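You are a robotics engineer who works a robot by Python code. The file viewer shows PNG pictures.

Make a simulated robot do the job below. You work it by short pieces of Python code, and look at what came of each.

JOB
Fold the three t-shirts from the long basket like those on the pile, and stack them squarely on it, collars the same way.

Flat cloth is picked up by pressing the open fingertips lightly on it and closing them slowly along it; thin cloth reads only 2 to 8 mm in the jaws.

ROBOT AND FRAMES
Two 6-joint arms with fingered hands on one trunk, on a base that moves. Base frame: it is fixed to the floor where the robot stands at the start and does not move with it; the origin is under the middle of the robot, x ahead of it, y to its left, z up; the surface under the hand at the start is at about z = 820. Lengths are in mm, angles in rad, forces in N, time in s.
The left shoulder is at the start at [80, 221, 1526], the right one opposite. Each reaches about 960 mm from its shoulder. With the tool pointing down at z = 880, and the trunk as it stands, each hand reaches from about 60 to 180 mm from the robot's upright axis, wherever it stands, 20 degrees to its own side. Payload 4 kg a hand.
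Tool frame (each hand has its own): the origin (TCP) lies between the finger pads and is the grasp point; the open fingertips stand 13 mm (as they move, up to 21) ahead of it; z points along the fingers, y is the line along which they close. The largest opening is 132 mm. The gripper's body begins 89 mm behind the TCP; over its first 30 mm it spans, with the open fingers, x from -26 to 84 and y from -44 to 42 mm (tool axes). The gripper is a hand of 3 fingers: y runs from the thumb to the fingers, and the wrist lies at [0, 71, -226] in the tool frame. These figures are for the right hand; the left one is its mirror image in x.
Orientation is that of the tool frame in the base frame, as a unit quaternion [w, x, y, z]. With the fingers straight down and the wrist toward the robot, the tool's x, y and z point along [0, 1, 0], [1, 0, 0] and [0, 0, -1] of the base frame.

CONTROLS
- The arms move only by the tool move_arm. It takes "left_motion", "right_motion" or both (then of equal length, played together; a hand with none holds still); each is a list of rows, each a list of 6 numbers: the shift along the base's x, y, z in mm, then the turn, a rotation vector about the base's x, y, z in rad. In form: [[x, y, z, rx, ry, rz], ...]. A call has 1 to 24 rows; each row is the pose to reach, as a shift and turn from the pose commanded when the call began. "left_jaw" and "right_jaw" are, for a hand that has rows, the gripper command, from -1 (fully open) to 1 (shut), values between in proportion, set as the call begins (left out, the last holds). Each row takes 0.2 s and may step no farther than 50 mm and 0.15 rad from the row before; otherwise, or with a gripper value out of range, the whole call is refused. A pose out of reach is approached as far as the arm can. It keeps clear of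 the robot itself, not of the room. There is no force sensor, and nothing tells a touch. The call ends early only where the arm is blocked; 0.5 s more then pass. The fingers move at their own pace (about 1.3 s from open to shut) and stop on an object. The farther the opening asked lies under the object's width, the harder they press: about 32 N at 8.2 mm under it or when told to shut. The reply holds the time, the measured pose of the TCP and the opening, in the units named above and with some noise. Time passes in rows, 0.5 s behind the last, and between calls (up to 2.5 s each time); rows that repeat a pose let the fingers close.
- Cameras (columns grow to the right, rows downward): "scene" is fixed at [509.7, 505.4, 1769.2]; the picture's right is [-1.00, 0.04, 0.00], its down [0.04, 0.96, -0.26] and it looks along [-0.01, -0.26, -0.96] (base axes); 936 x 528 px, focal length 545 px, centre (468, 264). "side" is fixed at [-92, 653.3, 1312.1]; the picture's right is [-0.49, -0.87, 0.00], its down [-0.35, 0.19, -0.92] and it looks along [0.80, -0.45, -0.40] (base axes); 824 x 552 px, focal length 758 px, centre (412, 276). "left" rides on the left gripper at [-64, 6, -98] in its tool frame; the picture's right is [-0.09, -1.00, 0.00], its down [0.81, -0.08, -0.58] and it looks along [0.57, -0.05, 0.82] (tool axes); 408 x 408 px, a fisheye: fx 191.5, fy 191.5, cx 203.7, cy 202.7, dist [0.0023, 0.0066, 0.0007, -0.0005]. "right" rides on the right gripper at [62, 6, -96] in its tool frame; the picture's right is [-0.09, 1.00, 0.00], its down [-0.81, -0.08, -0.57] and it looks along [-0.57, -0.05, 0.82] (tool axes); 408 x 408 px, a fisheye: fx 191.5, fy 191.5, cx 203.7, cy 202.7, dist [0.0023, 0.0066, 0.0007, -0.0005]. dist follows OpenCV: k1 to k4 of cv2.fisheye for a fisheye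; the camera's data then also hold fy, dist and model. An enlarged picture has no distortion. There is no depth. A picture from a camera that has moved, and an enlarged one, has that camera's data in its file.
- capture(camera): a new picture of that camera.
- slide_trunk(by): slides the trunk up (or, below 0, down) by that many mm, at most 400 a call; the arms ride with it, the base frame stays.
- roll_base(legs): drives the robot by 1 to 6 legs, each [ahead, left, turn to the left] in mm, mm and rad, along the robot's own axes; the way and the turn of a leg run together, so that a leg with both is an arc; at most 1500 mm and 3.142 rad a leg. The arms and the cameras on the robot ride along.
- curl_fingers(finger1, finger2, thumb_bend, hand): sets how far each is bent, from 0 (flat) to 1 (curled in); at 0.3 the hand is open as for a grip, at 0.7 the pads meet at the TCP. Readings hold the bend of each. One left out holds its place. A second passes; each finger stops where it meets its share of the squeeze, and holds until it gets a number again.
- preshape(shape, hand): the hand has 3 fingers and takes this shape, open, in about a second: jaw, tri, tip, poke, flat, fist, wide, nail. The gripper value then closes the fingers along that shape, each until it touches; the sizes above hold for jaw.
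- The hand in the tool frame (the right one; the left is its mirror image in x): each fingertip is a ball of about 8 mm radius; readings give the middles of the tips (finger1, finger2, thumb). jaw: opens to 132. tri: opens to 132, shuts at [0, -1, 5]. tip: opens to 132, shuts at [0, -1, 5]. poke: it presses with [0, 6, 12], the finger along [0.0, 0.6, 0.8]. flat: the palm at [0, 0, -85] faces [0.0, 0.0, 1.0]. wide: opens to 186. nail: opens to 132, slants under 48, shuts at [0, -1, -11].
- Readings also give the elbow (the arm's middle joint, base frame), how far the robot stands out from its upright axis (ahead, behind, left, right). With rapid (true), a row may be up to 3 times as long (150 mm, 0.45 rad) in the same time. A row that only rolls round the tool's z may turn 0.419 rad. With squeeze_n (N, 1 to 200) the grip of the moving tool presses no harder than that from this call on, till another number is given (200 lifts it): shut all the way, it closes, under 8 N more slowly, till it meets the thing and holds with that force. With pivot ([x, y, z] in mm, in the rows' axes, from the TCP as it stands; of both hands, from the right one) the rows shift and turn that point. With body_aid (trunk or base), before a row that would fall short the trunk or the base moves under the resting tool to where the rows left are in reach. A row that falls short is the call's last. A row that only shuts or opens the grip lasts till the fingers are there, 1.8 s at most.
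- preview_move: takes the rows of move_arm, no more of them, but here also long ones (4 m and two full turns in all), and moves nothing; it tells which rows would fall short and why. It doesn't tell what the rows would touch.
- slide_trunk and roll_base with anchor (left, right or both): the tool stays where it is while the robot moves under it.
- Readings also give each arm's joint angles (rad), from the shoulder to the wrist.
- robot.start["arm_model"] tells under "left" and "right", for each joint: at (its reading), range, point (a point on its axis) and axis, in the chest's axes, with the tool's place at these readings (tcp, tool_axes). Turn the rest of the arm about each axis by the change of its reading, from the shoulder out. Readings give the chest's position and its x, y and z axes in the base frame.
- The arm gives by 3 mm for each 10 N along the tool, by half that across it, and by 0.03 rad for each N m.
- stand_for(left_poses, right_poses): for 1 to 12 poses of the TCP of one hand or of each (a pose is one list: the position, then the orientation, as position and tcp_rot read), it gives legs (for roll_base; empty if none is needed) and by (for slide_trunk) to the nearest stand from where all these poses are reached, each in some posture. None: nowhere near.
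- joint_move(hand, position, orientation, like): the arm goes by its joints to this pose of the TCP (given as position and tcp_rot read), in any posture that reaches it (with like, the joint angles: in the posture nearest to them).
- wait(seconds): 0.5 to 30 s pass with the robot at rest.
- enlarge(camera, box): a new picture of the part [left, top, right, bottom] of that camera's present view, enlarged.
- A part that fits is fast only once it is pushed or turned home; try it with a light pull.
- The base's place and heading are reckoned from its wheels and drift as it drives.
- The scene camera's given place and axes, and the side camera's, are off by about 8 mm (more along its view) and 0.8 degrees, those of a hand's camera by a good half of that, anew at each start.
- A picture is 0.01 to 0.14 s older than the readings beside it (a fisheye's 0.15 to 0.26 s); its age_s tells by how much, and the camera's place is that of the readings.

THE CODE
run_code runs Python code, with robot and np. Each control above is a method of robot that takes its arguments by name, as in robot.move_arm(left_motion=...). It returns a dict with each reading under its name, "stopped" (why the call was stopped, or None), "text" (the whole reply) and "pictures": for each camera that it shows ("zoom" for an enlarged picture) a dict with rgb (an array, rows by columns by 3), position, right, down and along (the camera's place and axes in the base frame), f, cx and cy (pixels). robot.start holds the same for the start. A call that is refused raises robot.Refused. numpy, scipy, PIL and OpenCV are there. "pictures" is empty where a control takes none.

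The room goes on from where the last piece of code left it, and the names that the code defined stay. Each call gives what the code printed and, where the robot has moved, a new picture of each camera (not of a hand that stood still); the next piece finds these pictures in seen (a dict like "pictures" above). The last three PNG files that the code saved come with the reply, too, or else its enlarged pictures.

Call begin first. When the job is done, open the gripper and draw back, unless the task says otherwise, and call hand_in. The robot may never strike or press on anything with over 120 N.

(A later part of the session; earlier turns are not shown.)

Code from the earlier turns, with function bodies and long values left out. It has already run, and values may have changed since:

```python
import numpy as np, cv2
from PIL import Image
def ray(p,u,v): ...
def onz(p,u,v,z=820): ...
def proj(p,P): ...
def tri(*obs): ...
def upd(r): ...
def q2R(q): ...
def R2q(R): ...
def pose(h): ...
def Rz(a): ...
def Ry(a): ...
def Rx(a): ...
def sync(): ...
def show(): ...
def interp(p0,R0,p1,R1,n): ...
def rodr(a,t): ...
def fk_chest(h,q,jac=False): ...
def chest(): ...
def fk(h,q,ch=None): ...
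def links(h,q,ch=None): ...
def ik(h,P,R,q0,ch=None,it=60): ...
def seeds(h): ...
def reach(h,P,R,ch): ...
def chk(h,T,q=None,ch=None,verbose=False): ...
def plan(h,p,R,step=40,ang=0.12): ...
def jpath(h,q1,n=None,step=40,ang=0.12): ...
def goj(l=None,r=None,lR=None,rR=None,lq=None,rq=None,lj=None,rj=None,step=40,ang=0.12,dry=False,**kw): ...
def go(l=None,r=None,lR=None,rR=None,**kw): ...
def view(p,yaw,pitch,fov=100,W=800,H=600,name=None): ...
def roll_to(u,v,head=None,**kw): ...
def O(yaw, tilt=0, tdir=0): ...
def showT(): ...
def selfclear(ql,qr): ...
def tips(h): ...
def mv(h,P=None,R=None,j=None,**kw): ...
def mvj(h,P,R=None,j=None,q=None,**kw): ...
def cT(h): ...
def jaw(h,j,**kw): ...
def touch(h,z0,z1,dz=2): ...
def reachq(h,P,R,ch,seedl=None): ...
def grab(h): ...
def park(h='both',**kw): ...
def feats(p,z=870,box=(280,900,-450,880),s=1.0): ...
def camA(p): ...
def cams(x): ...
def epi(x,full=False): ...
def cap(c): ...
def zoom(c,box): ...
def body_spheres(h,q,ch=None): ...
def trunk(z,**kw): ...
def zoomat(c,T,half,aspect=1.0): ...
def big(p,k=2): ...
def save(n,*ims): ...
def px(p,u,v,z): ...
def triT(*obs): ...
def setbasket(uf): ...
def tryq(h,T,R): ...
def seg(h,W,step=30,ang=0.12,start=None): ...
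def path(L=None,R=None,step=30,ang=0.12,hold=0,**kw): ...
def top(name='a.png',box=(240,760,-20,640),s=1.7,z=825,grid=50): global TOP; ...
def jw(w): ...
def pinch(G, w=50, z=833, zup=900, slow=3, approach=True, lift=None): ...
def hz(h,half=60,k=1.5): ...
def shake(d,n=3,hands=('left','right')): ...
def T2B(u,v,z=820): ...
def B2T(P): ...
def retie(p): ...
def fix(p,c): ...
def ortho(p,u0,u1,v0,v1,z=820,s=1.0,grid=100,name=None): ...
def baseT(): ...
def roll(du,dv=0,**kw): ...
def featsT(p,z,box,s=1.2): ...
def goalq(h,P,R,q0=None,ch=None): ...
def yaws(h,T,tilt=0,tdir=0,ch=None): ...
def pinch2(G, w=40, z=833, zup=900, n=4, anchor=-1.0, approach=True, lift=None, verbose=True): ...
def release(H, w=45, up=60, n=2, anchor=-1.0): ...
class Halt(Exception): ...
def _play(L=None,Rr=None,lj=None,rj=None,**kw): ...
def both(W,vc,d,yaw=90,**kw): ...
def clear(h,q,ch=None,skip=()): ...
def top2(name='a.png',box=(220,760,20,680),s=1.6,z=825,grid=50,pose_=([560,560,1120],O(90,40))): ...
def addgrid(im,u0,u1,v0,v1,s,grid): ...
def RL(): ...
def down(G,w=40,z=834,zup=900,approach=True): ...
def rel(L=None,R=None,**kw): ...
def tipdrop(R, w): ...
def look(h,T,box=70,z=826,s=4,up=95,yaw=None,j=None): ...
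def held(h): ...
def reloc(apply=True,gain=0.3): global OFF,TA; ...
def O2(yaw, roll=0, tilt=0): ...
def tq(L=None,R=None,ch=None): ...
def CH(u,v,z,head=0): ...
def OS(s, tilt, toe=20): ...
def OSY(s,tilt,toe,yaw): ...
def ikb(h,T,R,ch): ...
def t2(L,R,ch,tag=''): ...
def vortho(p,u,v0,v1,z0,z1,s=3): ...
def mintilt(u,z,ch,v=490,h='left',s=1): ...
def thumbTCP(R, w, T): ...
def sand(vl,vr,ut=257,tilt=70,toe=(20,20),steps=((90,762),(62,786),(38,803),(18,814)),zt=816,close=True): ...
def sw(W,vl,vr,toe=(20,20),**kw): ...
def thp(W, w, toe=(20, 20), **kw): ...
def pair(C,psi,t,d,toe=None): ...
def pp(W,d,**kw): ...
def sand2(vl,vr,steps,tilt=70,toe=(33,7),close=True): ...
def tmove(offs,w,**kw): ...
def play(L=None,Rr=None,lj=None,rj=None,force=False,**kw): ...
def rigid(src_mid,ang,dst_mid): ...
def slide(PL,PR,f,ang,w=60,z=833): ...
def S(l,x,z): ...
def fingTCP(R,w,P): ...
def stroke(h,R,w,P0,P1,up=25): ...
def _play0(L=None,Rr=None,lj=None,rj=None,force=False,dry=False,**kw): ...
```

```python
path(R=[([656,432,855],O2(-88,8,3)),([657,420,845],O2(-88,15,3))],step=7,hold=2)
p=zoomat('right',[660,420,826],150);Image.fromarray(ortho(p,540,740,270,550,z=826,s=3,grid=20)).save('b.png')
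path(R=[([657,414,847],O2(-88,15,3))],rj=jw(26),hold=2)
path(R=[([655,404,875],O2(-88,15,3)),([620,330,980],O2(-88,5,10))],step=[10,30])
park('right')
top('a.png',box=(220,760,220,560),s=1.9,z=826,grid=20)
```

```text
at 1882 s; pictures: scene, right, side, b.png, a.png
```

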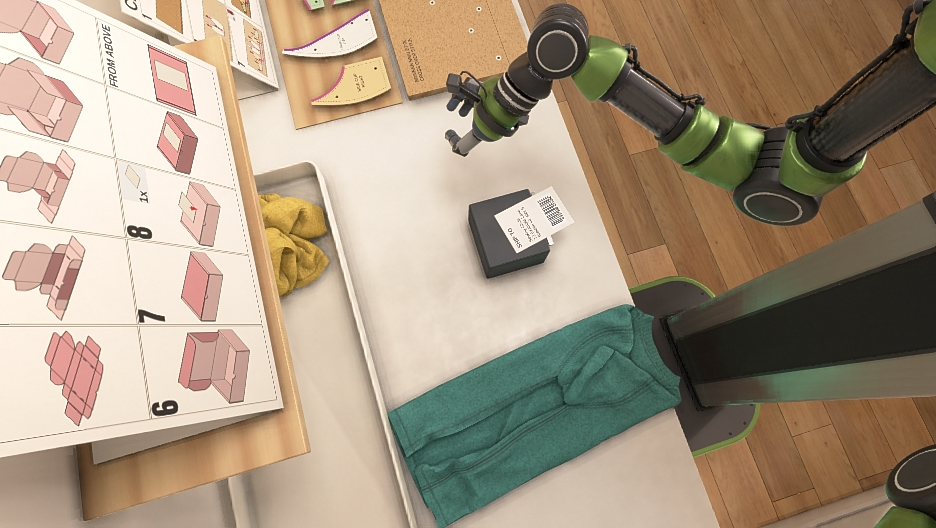

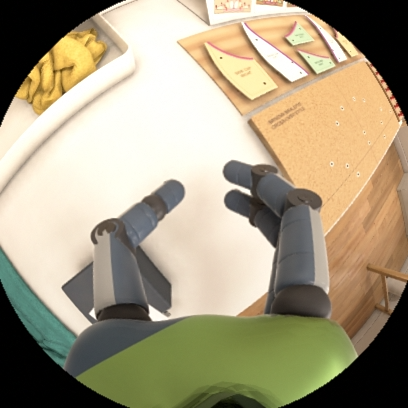

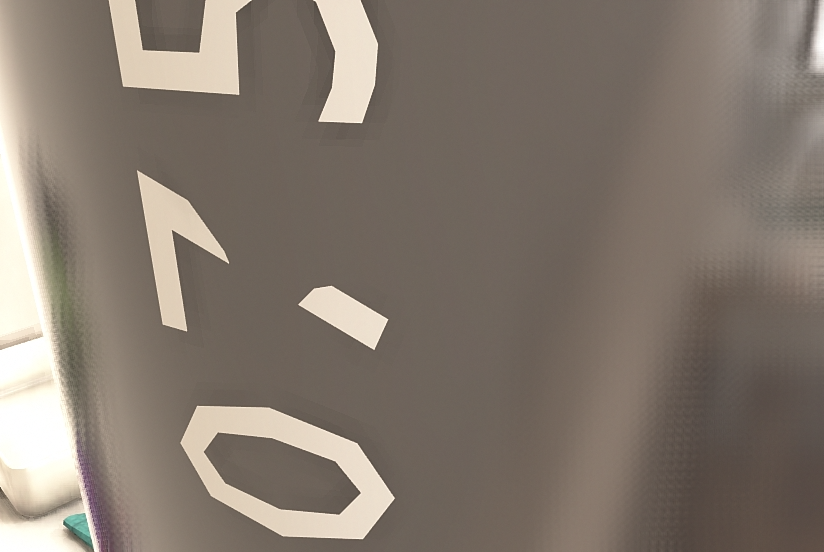

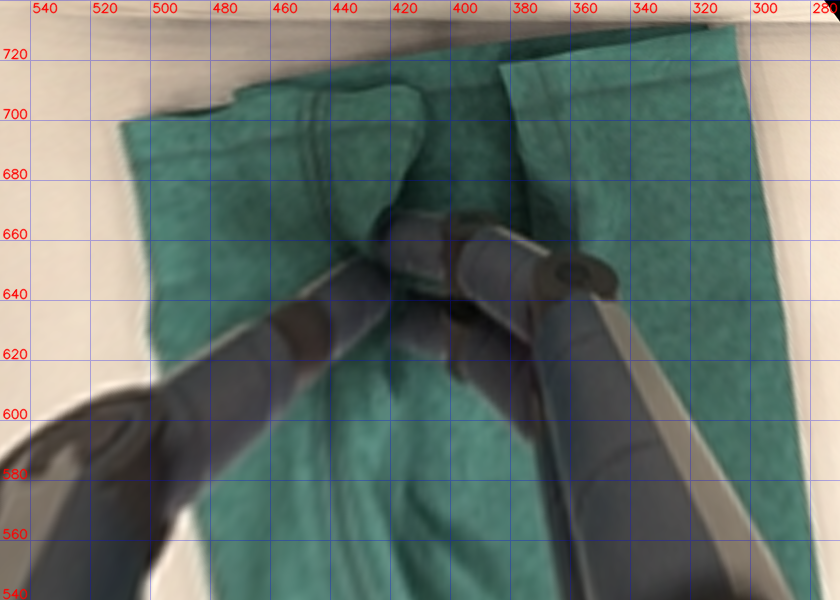

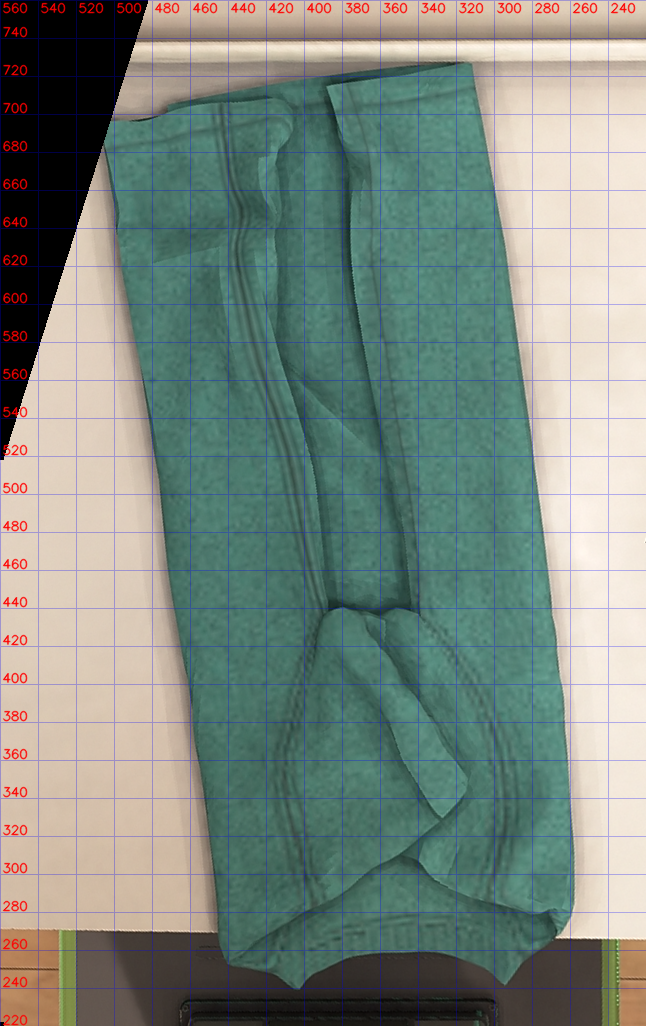

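```python
f=rigid(np.array([263.,352.]),-7.6,np.array([226.,417.]))
PL=(352,364);PR=(615,398);print(f(PL),f(PR))
mvj('right',[520,200,1020],O(-90,20))
down({'left':(*PL,O(97.6,0)),'right':(*PR,O(-82.4,0))},w=112,z=836.5,zup=895)
path(L=[([*f(PL),836.5],O(90,0))],R=[([*f(PR),836.5],O(-90,0))],step=7,ang=0.03,hold=1)
rel([0,0,60],[0,0,60],step=25)
rel([30,80,50],[-40,-80,70],step=35,lj=jw(40),rj=jw(40))
park()
top2('a.png',box=(180,740,240,580),s=1.8,z=826,grid=20)
```

```text
[315.81 417.12] [580.99 416.04]
left down [350.7 364.8 837.5] tipz [824.7 824.9 825.3]
right down [614.8 399.1 836.4] tipz [823.1 822.4 823.7]
at 1900 s; pictures: scene, right, left, side, a.png
```

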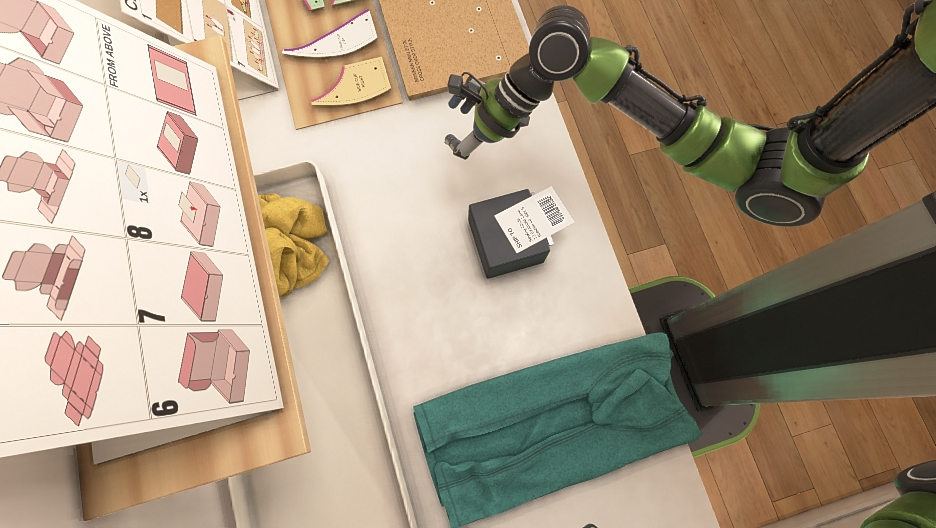

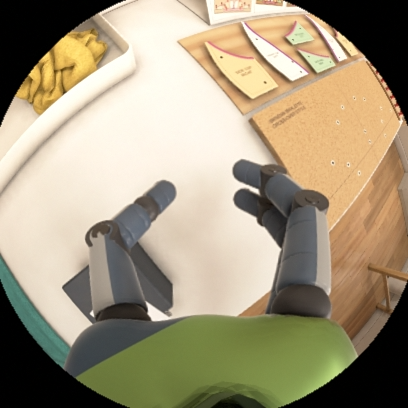

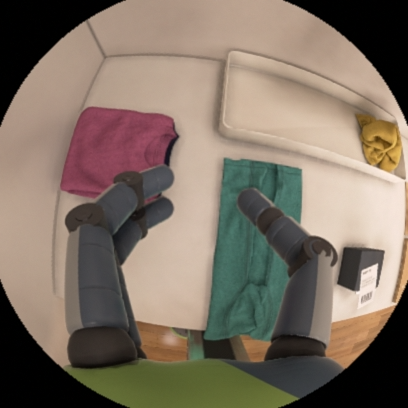

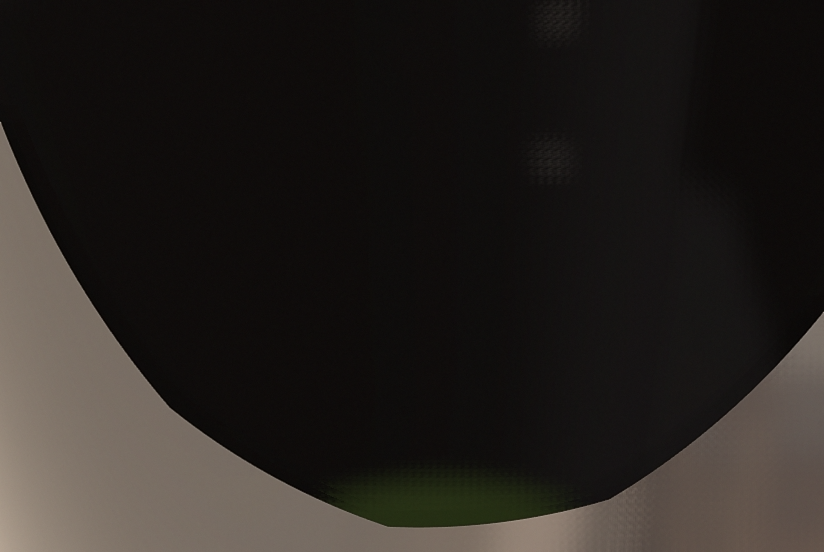

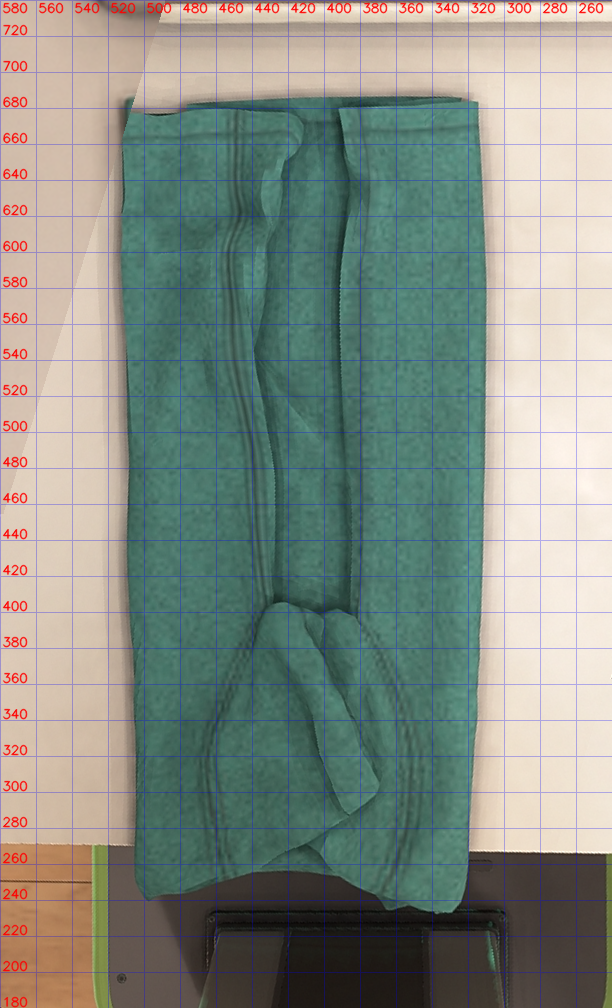

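```python
park('left');roll(-227,9);trunk(1578);showT()
Rl,Rr=OS(1,70,20),OS(-1,70,20)
tq((thumbTCP(Rl,90,[165,485,762]),Rl),(thumbTCP(Rr,90,[165,340,762]),Rr))
tq(([170,510,930],OS(1,60,20)),([170,315,930],OS(-1,60,20)))
print(thumbTCP(Rl,90,[165,485,762]),thumbTCP(Rr,90,[165,340,762]))
```

```text
left T [325.7, 758.3, 1078.2] w 40.2 j [0.43, -0.16, 0.0, 2.06, 0.61, -1.5, 1.19]
right T [259.2, -73.7, 1075.9] w 38.5 j [0.76, -0.16, 0.0, 2.05, 0.61, -1.5, 1.19]
baseT [-174.1  404.9] 0.223 chestz 1576.3 t 1906.4
  left [179.32 486.54 813.72] e0.000 m0.77 [-0.59, -0.38, 0.0, 1.2, -0.13, -0.26, 0.41] (114, 'fing', 'table')  right [179.32 338.46 813.72] e0.000 m0.78 [-0.64, -0.37, 0.0, 1.19, -0.22, -0.28, 0.54] (114, 'fing', 'table') self (45, 'cam', 'cam')
  left [170, 510, 930] e0.000 m0.53 [-0.34, -0.62, 0.0, 1.84, 0.19, -0.85, -0.02] (140, 'elbow', 'lwall')  right [170, 315, 930] e0.000 m0.55 [-0.41, -0.61, 0.0, 1.84, 0.16, -0.85, 0.05] (175, 'fing', 'table') self (91, 'cam', 'cam')
[179.32 486.54 813.72] [179.32 338.46 813.72]
at 1906 s; pictures: scene, right, left, side
```

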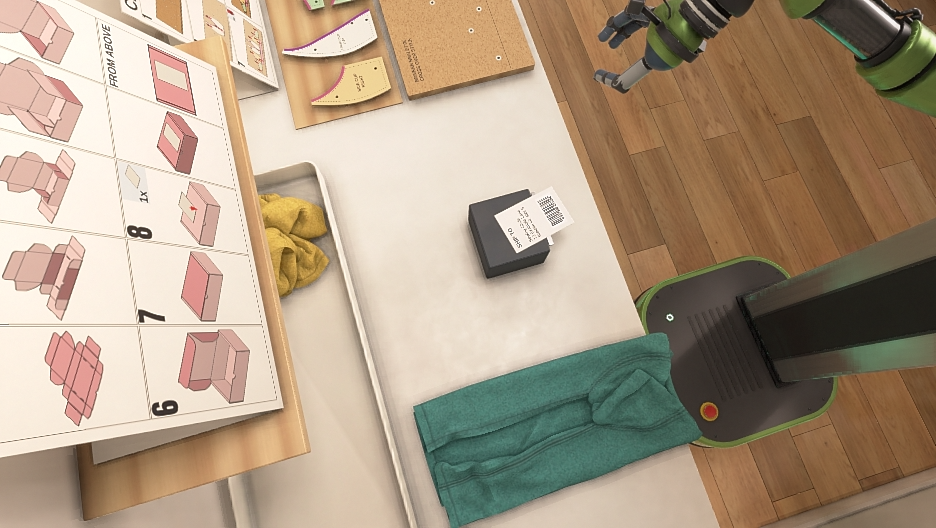

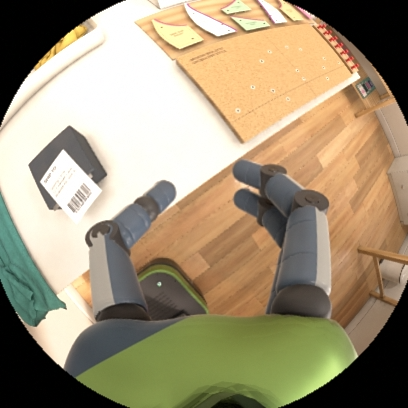

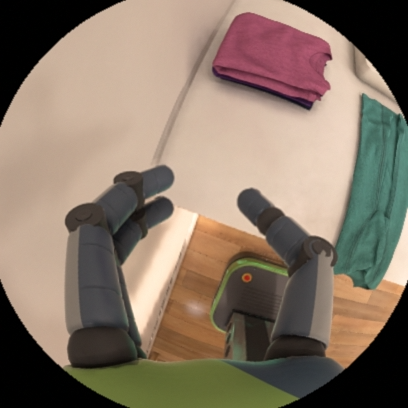

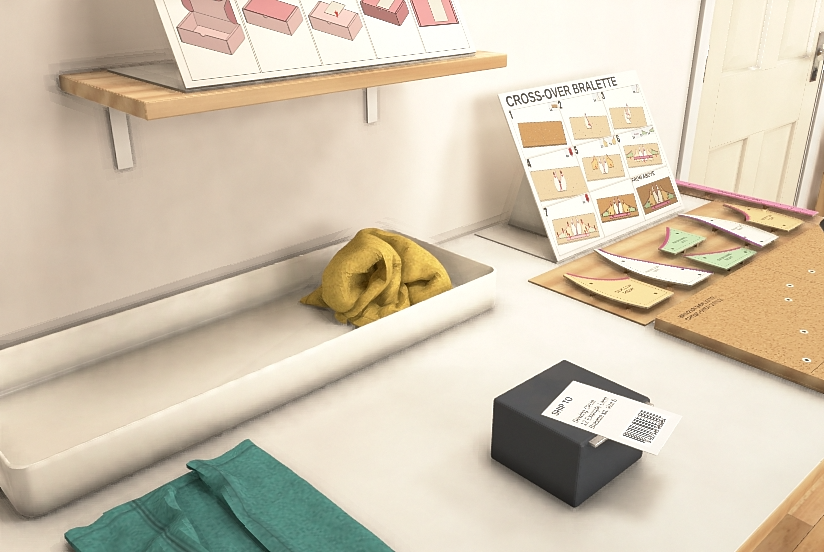

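```python
goj(l=T2B(170,510,930),lR=OS(1,60,20),r=T2B(170,315,930),rR=OS(-1,60,20),step=45,ang=.14,lj=jw(90),rj=jw(90))
path(L=[(thumbTCP(Rl,90,[165,485,762]),Rl)],R=[(thumbTCP(Rr,90,[165,340,762]),Rr)],hold=2)
pL=zoomat('left',[250,440,805],75);pR=zoomat('right',[250,385,805],75)
Image.fromarray(pL['rgb']).resize((816,816)).save('a.png');Image.fromarray(pR['rgb']).resize((816,816)).save('b.png');showT()
```

```text
left T [179.5, 486.7, 813.2] w 89.7 j [-0.6, -0.39, 0.0, 1.21, -0.15, -0.27, 0.44]
right T [181.8, 337.4, 814.2] w 91.0 j [-0.65, -0.37, 0.0, 1.2, -0.24, -0.28, 0.56]
baseT [-174.1  404.9] 0.223 chestz 1576.3 t 1913.1
at 1913 s; pictures: scene, right, left, side, a.png, b.png
```

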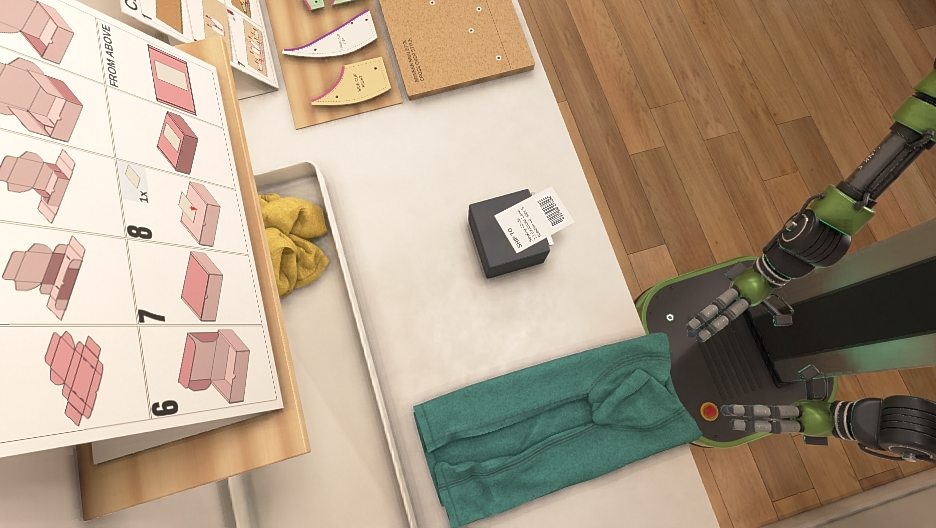

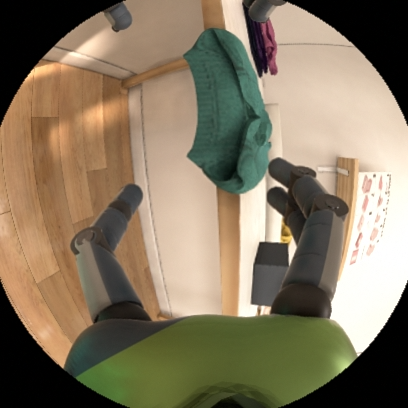

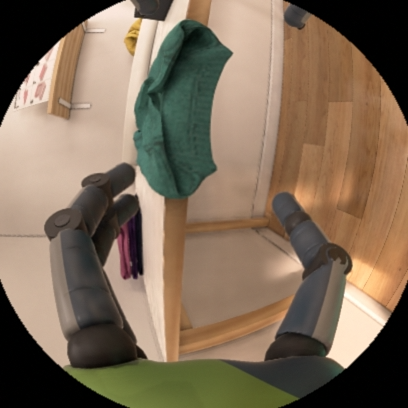

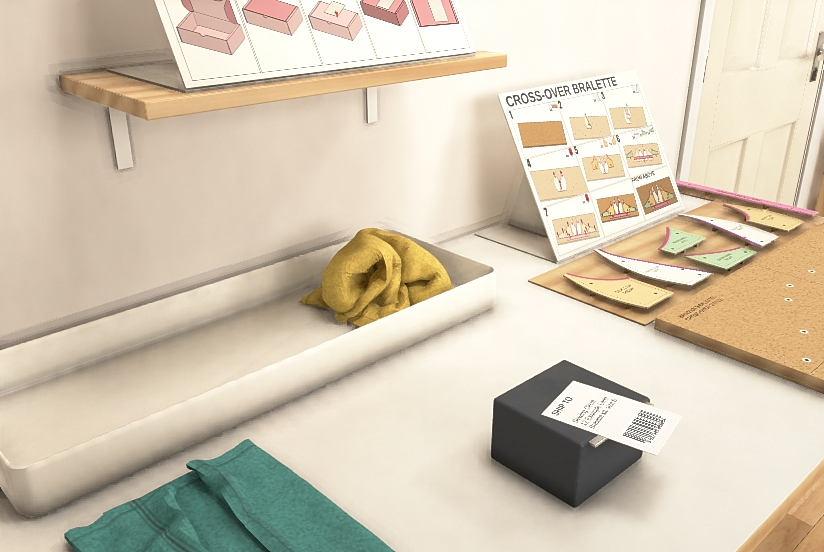

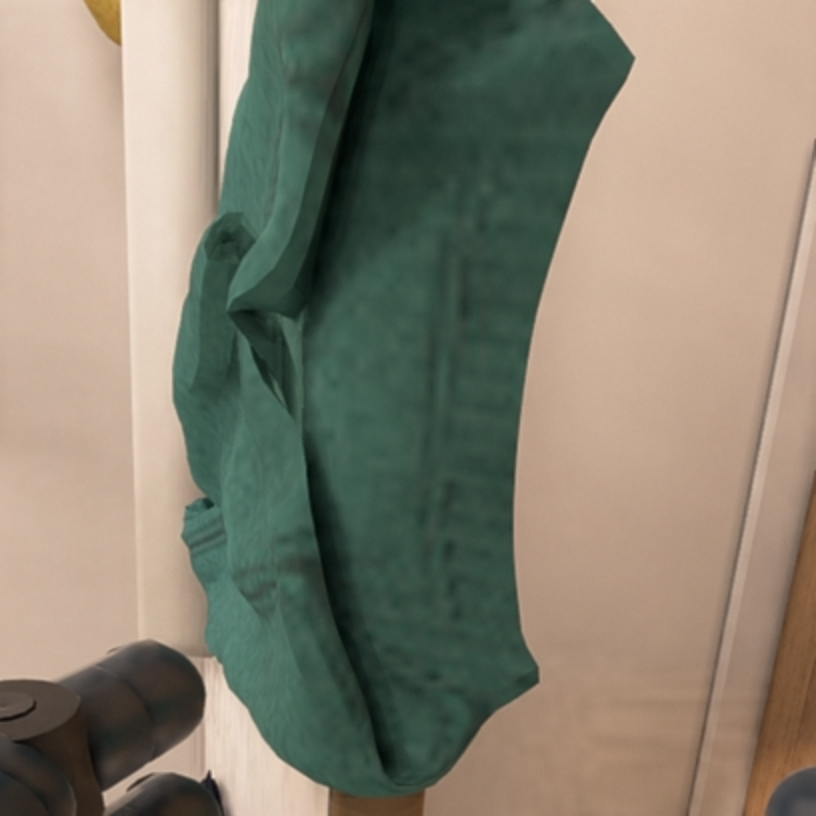

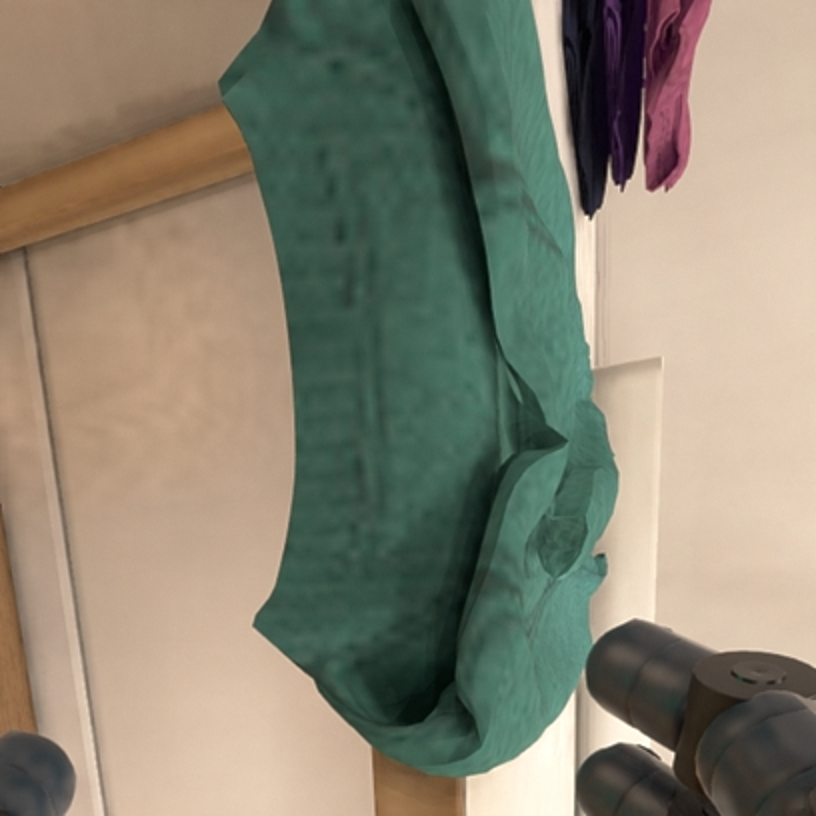

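```python
print(triT((pL,538/2,680/2),(pR,220/2,85/2)),triT((pL,634/2,58/2),(pR,255/2,625/2)))
sand(485,340,steps=((96,757),(90,762),(62,786),(38,803),(18,814)))
```

```text
(array([249.4, 476.7, 774.1]), array([0.8, 0.8])) (array([230.7, 359.9, 778.6]), array([0.6, 0.6]))
96 [[257.0, 485.0, 757.0], [259.0, 341.0, 760.0]]
90 [[256.0, 486.0, 764.0], [258.0, 339.0, 763.0]]
62 [[259.0, 486.0, 794.0], [257.0, 341.0, 795.0]]
38 [[255.0, 486.0, 806.0], [257.0, 338.0, 807.0]]
18 [[254.0, 485.0, 812.0], [255.0, 339.0, 818.0]]
held 15.8 14.5 [[[258.0, 475.0, 836.0], [266.0, 497.0, 835.0], [255.0, 487.0, 822.0]], [[256.0, 350.0, 839.0], [265.0, 328.0, 836.0], [254.0, 338.0, 825.0]]]
at 1922 s; pictures: scene, right, left, side
```

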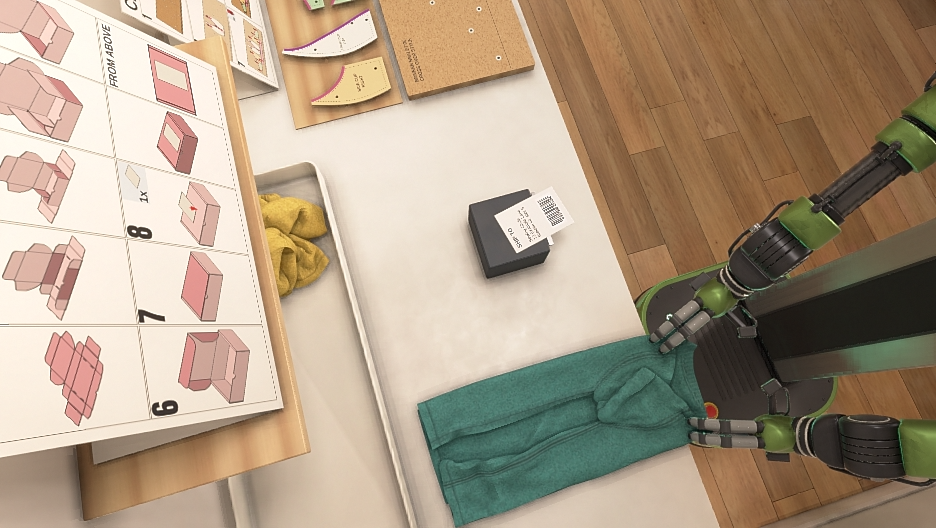

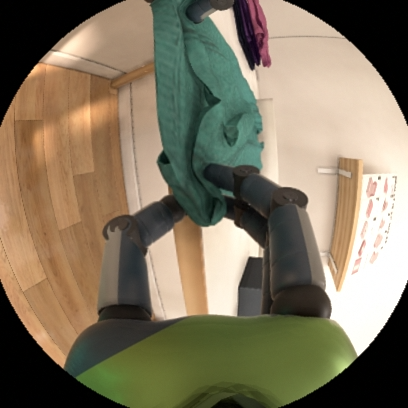

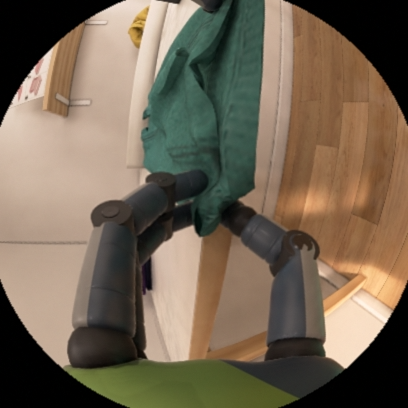

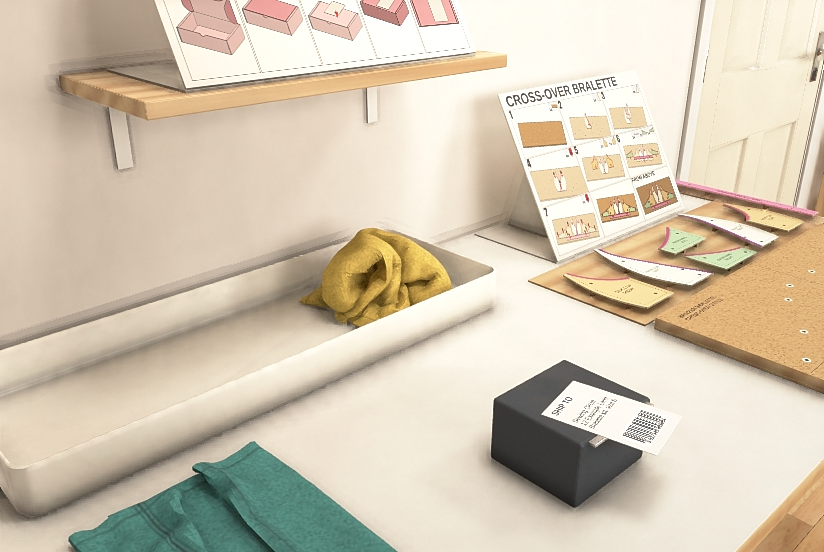

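```python
vl,vr=cT('left')[1],cT('right')[1];print(cT('left'),cT('right'))
sw([(256,850,70),(275,920,58),(305,1035,45),(290,1048,45),(365,1042,40),(410,1015,36)],vl,vr,step=20,ang=0.08,hold=1)
print(held('left'),held('right'));showT()
```

```text
[256.96 486.54 828.25] [256.96 338.46 828.25]
13.9 14.5
left T [411.0, 486.8, 1012.5] w 11.0 j [-0.15, 0.15, 0.0, 1.58, 0.28, -1.78, -0.01]
right T [408.1, 338.5, 1015.7] w 10.0 j [-0.17, 0.15, 0.0, 1.58, 0.28, -1.78, -0.0]
baseT [-174.1  404.9] 0.223 chestz 1576.6 t 1928.0
at 1928 s; pictures: scene, right, left, side
```

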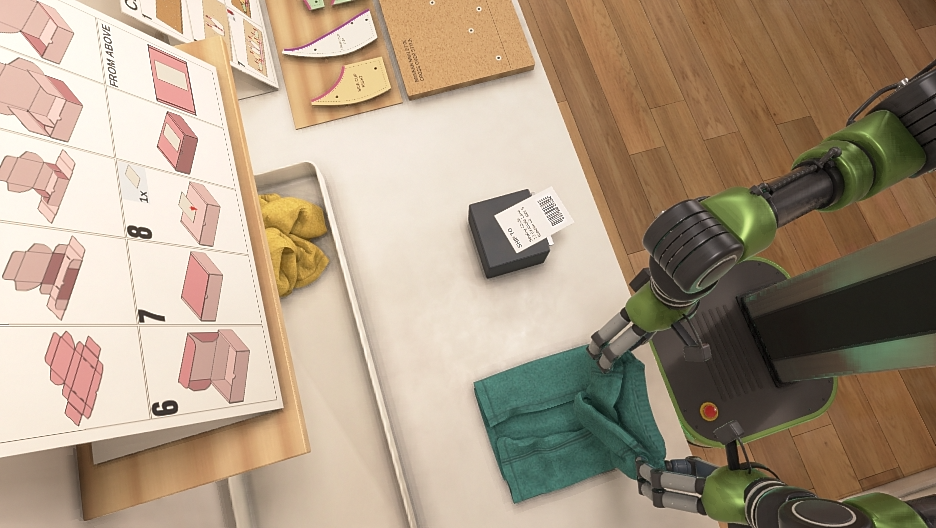

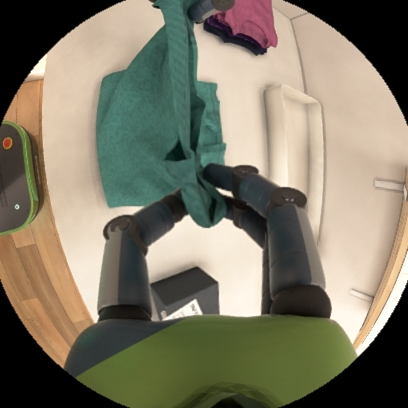

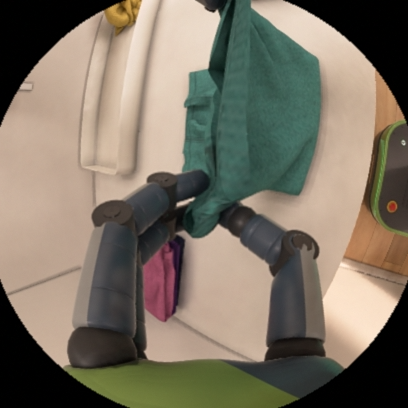

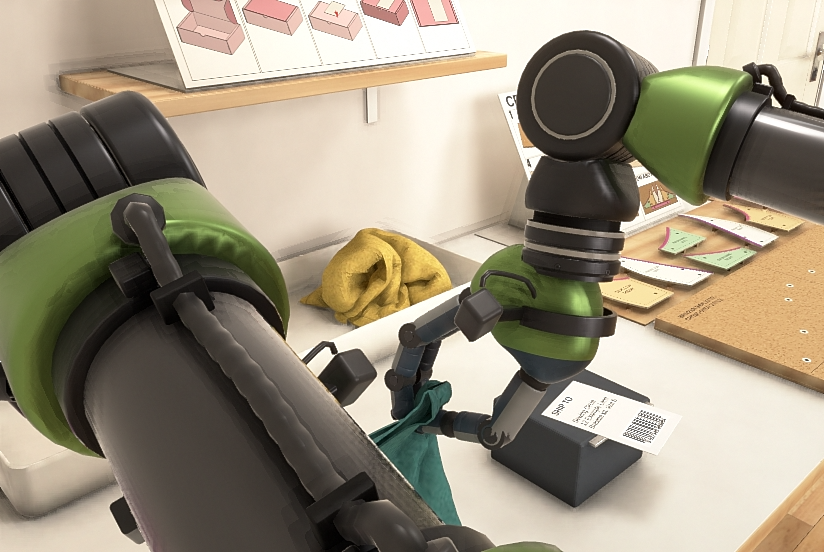

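```python
roll(250,anchor='both');showT();print(held('left'),held('right'))
top('a.png',box=(300,640,270,560),s=2.6,z=826,grid=20)
pL=zoomat('left',[460,412,826],90);Image.fromarray(ortho(pL,300,640,270,560,z=826,s=2.6,grid=20)).save('b.png')
pR=zoomat('right',[460,412,826],90);Image.fromarray(ortho(pR,300,640,270,560,z=826,s=2.6,grid=20)).save('c.png')
```

```text
left T [407.0, 485.2, 1013.8] w 11.0 j [-0.34, -0.51, 0.0, 2.18, 0.28, -1.67, 0.15]
right T [403.5, 334.9, 1015.9] w 10.0 j [-0.39, -0.5, 0.0, 2.18, 0.28, -1.67, 0.19]
baseT [ 71.7 407.3] 0.217 chestz 1577.0 t 1933.7
13.9 14.5
at 1934 s; pictures: scene, right, left, side, a.png, b.png, c.png
```

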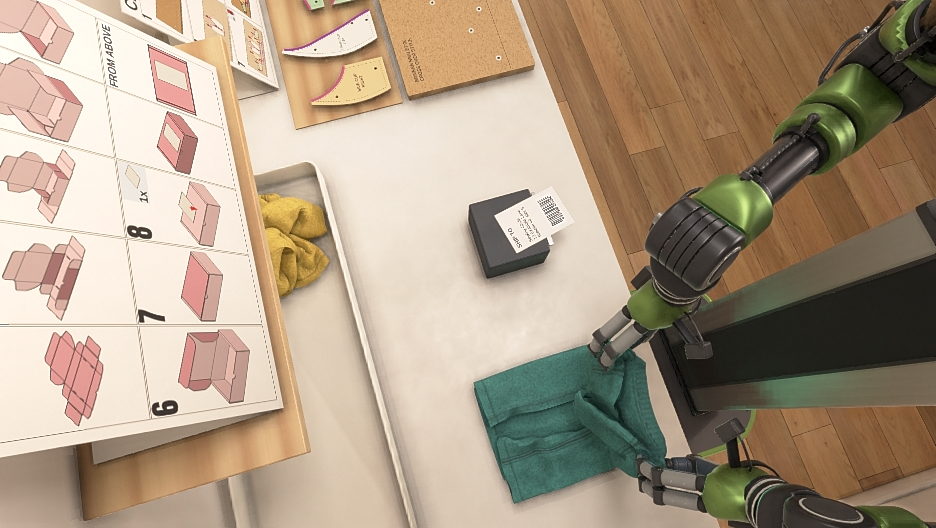

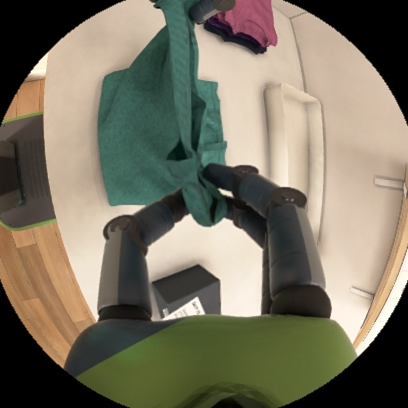

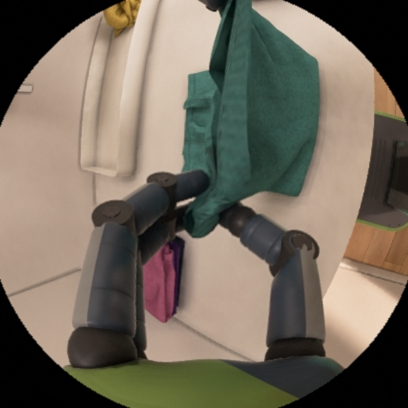

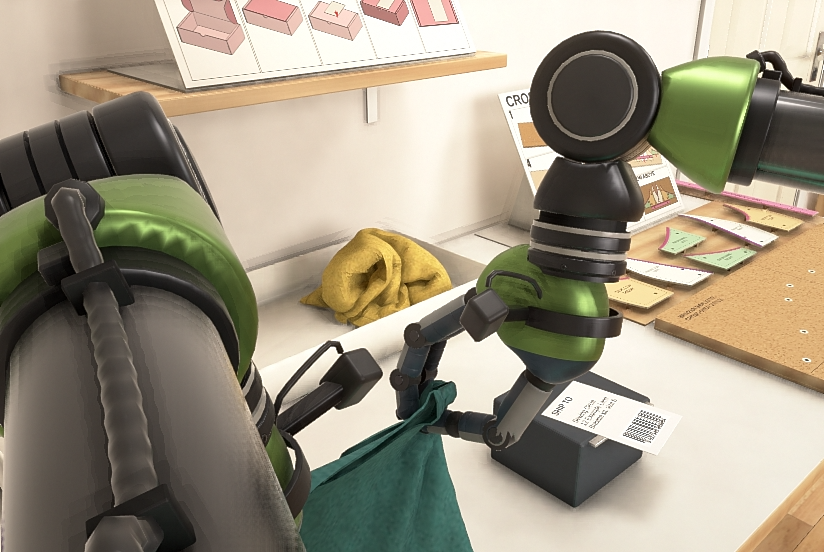

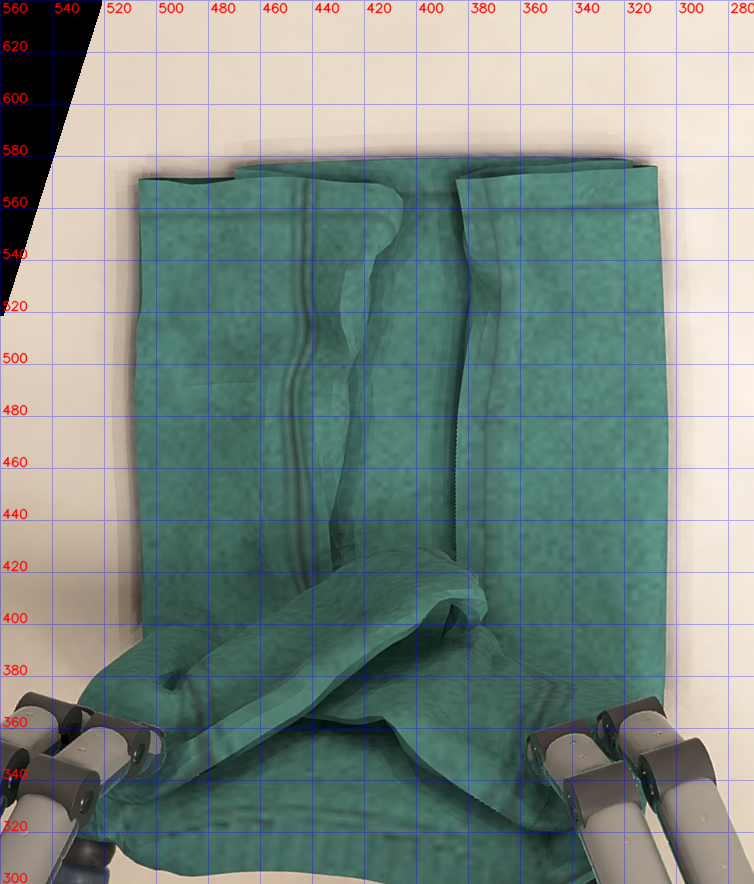

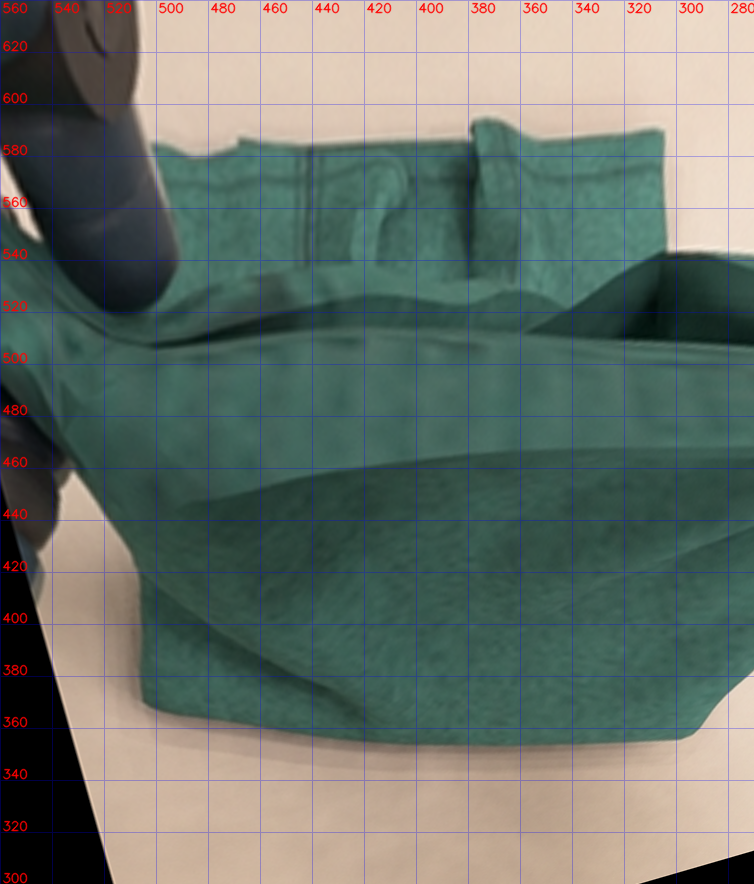

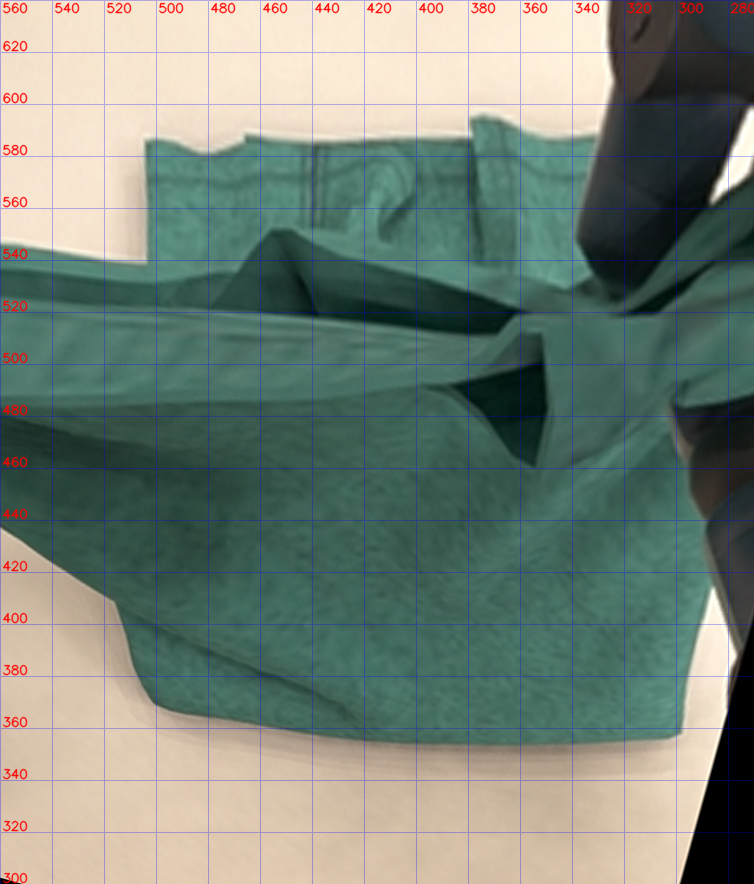

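```python
vl,vr=480.5,332.5
sw([(465,965,25),(505,918,12),(528,886,-2),(534,865,-10)],vl,vr,step=15,ang=0.07,hold=2)
print(held('left'),held('right'));showT();print(np.round(tips('left')),np.round(tips('right')))
top('a.png',box=(300,640,270,560),s=2.6,z=840,grid=20)
```

```text
13.6 13.1
left T [534.0, 479.2, 864.5] w 10.7 j [-0.13, 0.46, 0.0, 0.62, 0.41, -1.92, 0.01]
right T [534.7, 332.7, 864.6] w 9.9 j [-0.16, 0.5, 0.0, 0.55, 0.4, -1.9, 0.0]
baseT [ 71.7 407.3] 0.217 chestz 1576.9 t 1939.1
[[542. 467. 865.]
 [539. 490. 857.]
 [528. 480. 865.]] [[541. 345. 865.]
 [541. 322. 857.]
 [529. 333. 866.]]
at 1939 s; pictures: scene, right, left, side, a.png
```

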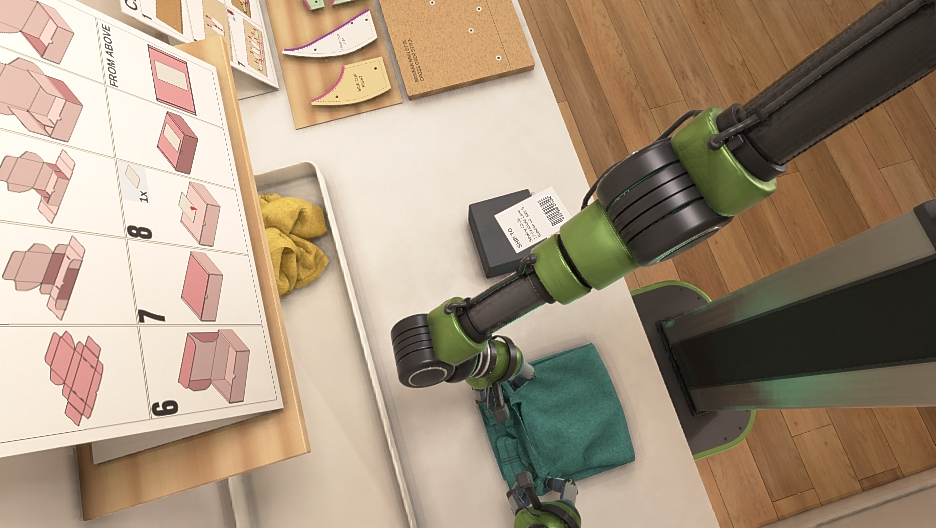

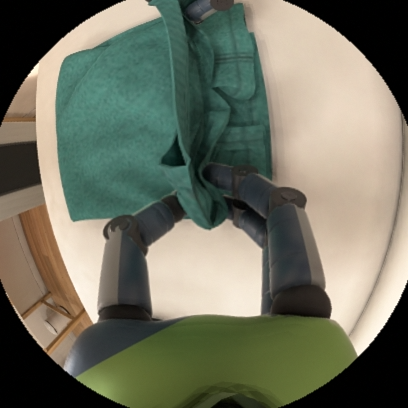

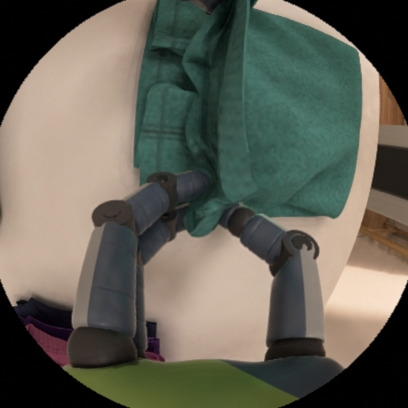

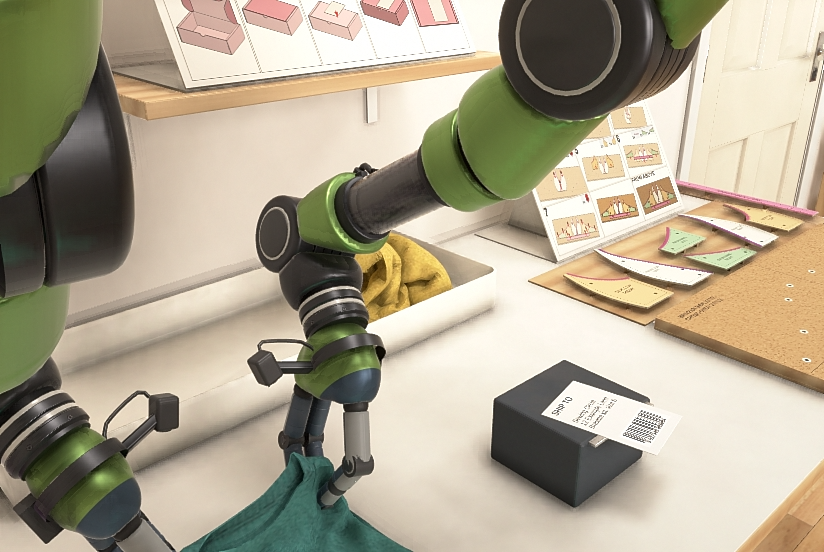

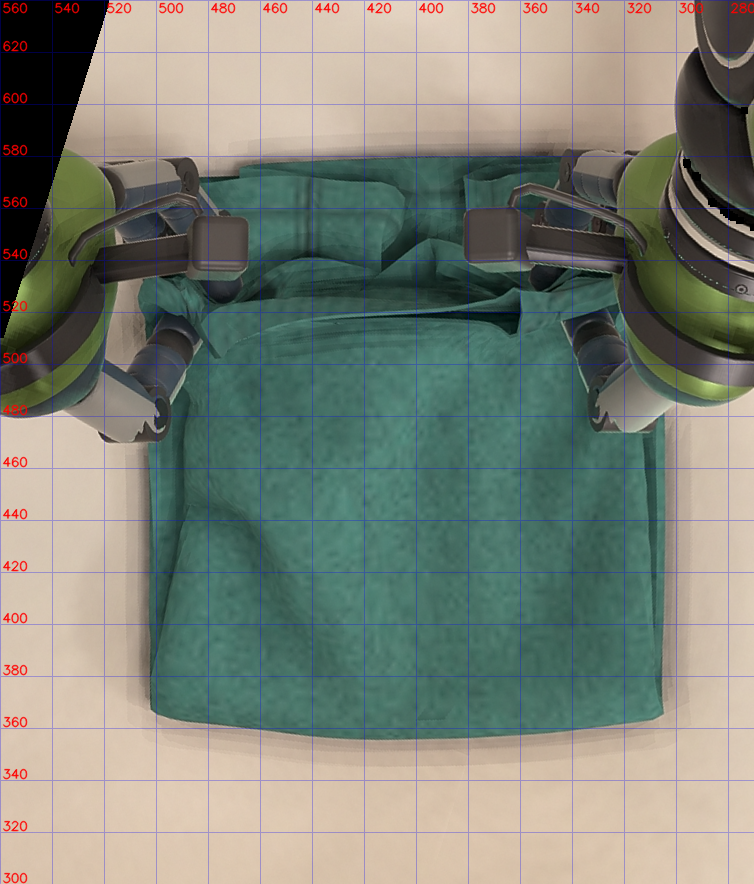

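```python
thp([(528,480,333,864,-6)],20,hold=1)
thp([(528,480,333,865,-2)],40,hold=1)
thp([(557,476,337,863,4),(592,472,341,861,14)],40,step=10,ang=0.07)
thp([(600,480,333,930,20)],40,step=25)
rel([-40,120,70],[-40,-120,70],step=40)
park()
top('a.png',box=(300,640,270,560),s=2.6,z=842,grid=20)
Image.fromarray(zoomat('side',[480,410,840],90)['rgb']).save('b.png')
```

```text
Traceback (most recent call last):
  File "code65", line 19, in rel
    return path(f('left',L),f('right',R),**kw)
  File "code34", line 15, in path
    return play(T.get('left'),T.get('right'),**kw)
  File "code137", line 13, in play
    return _play0(L,Rr,lj,rj,force=force,**kw)
  File "code217", line 14, in _play0
    if e>0.02 and not force: raise Exception(f'{h} row {i}/{n} infeasible e={e:.3f} q={np.round(q,2)}')
                             ^^^^^^^^^^^^^^^^^^^^^^^^^^^^^^^^^^^^^^^^^^^^^^^^^^^^^^^^^^^^^^^^^^^^^^^^^^
Exception: left row 2/4 infeasible e=0.093 q=[ 0.06  0.14  0.    1.56  0.28 -2.01 -0.14]
at 1945 s; pictures: scene, right, left, side
```

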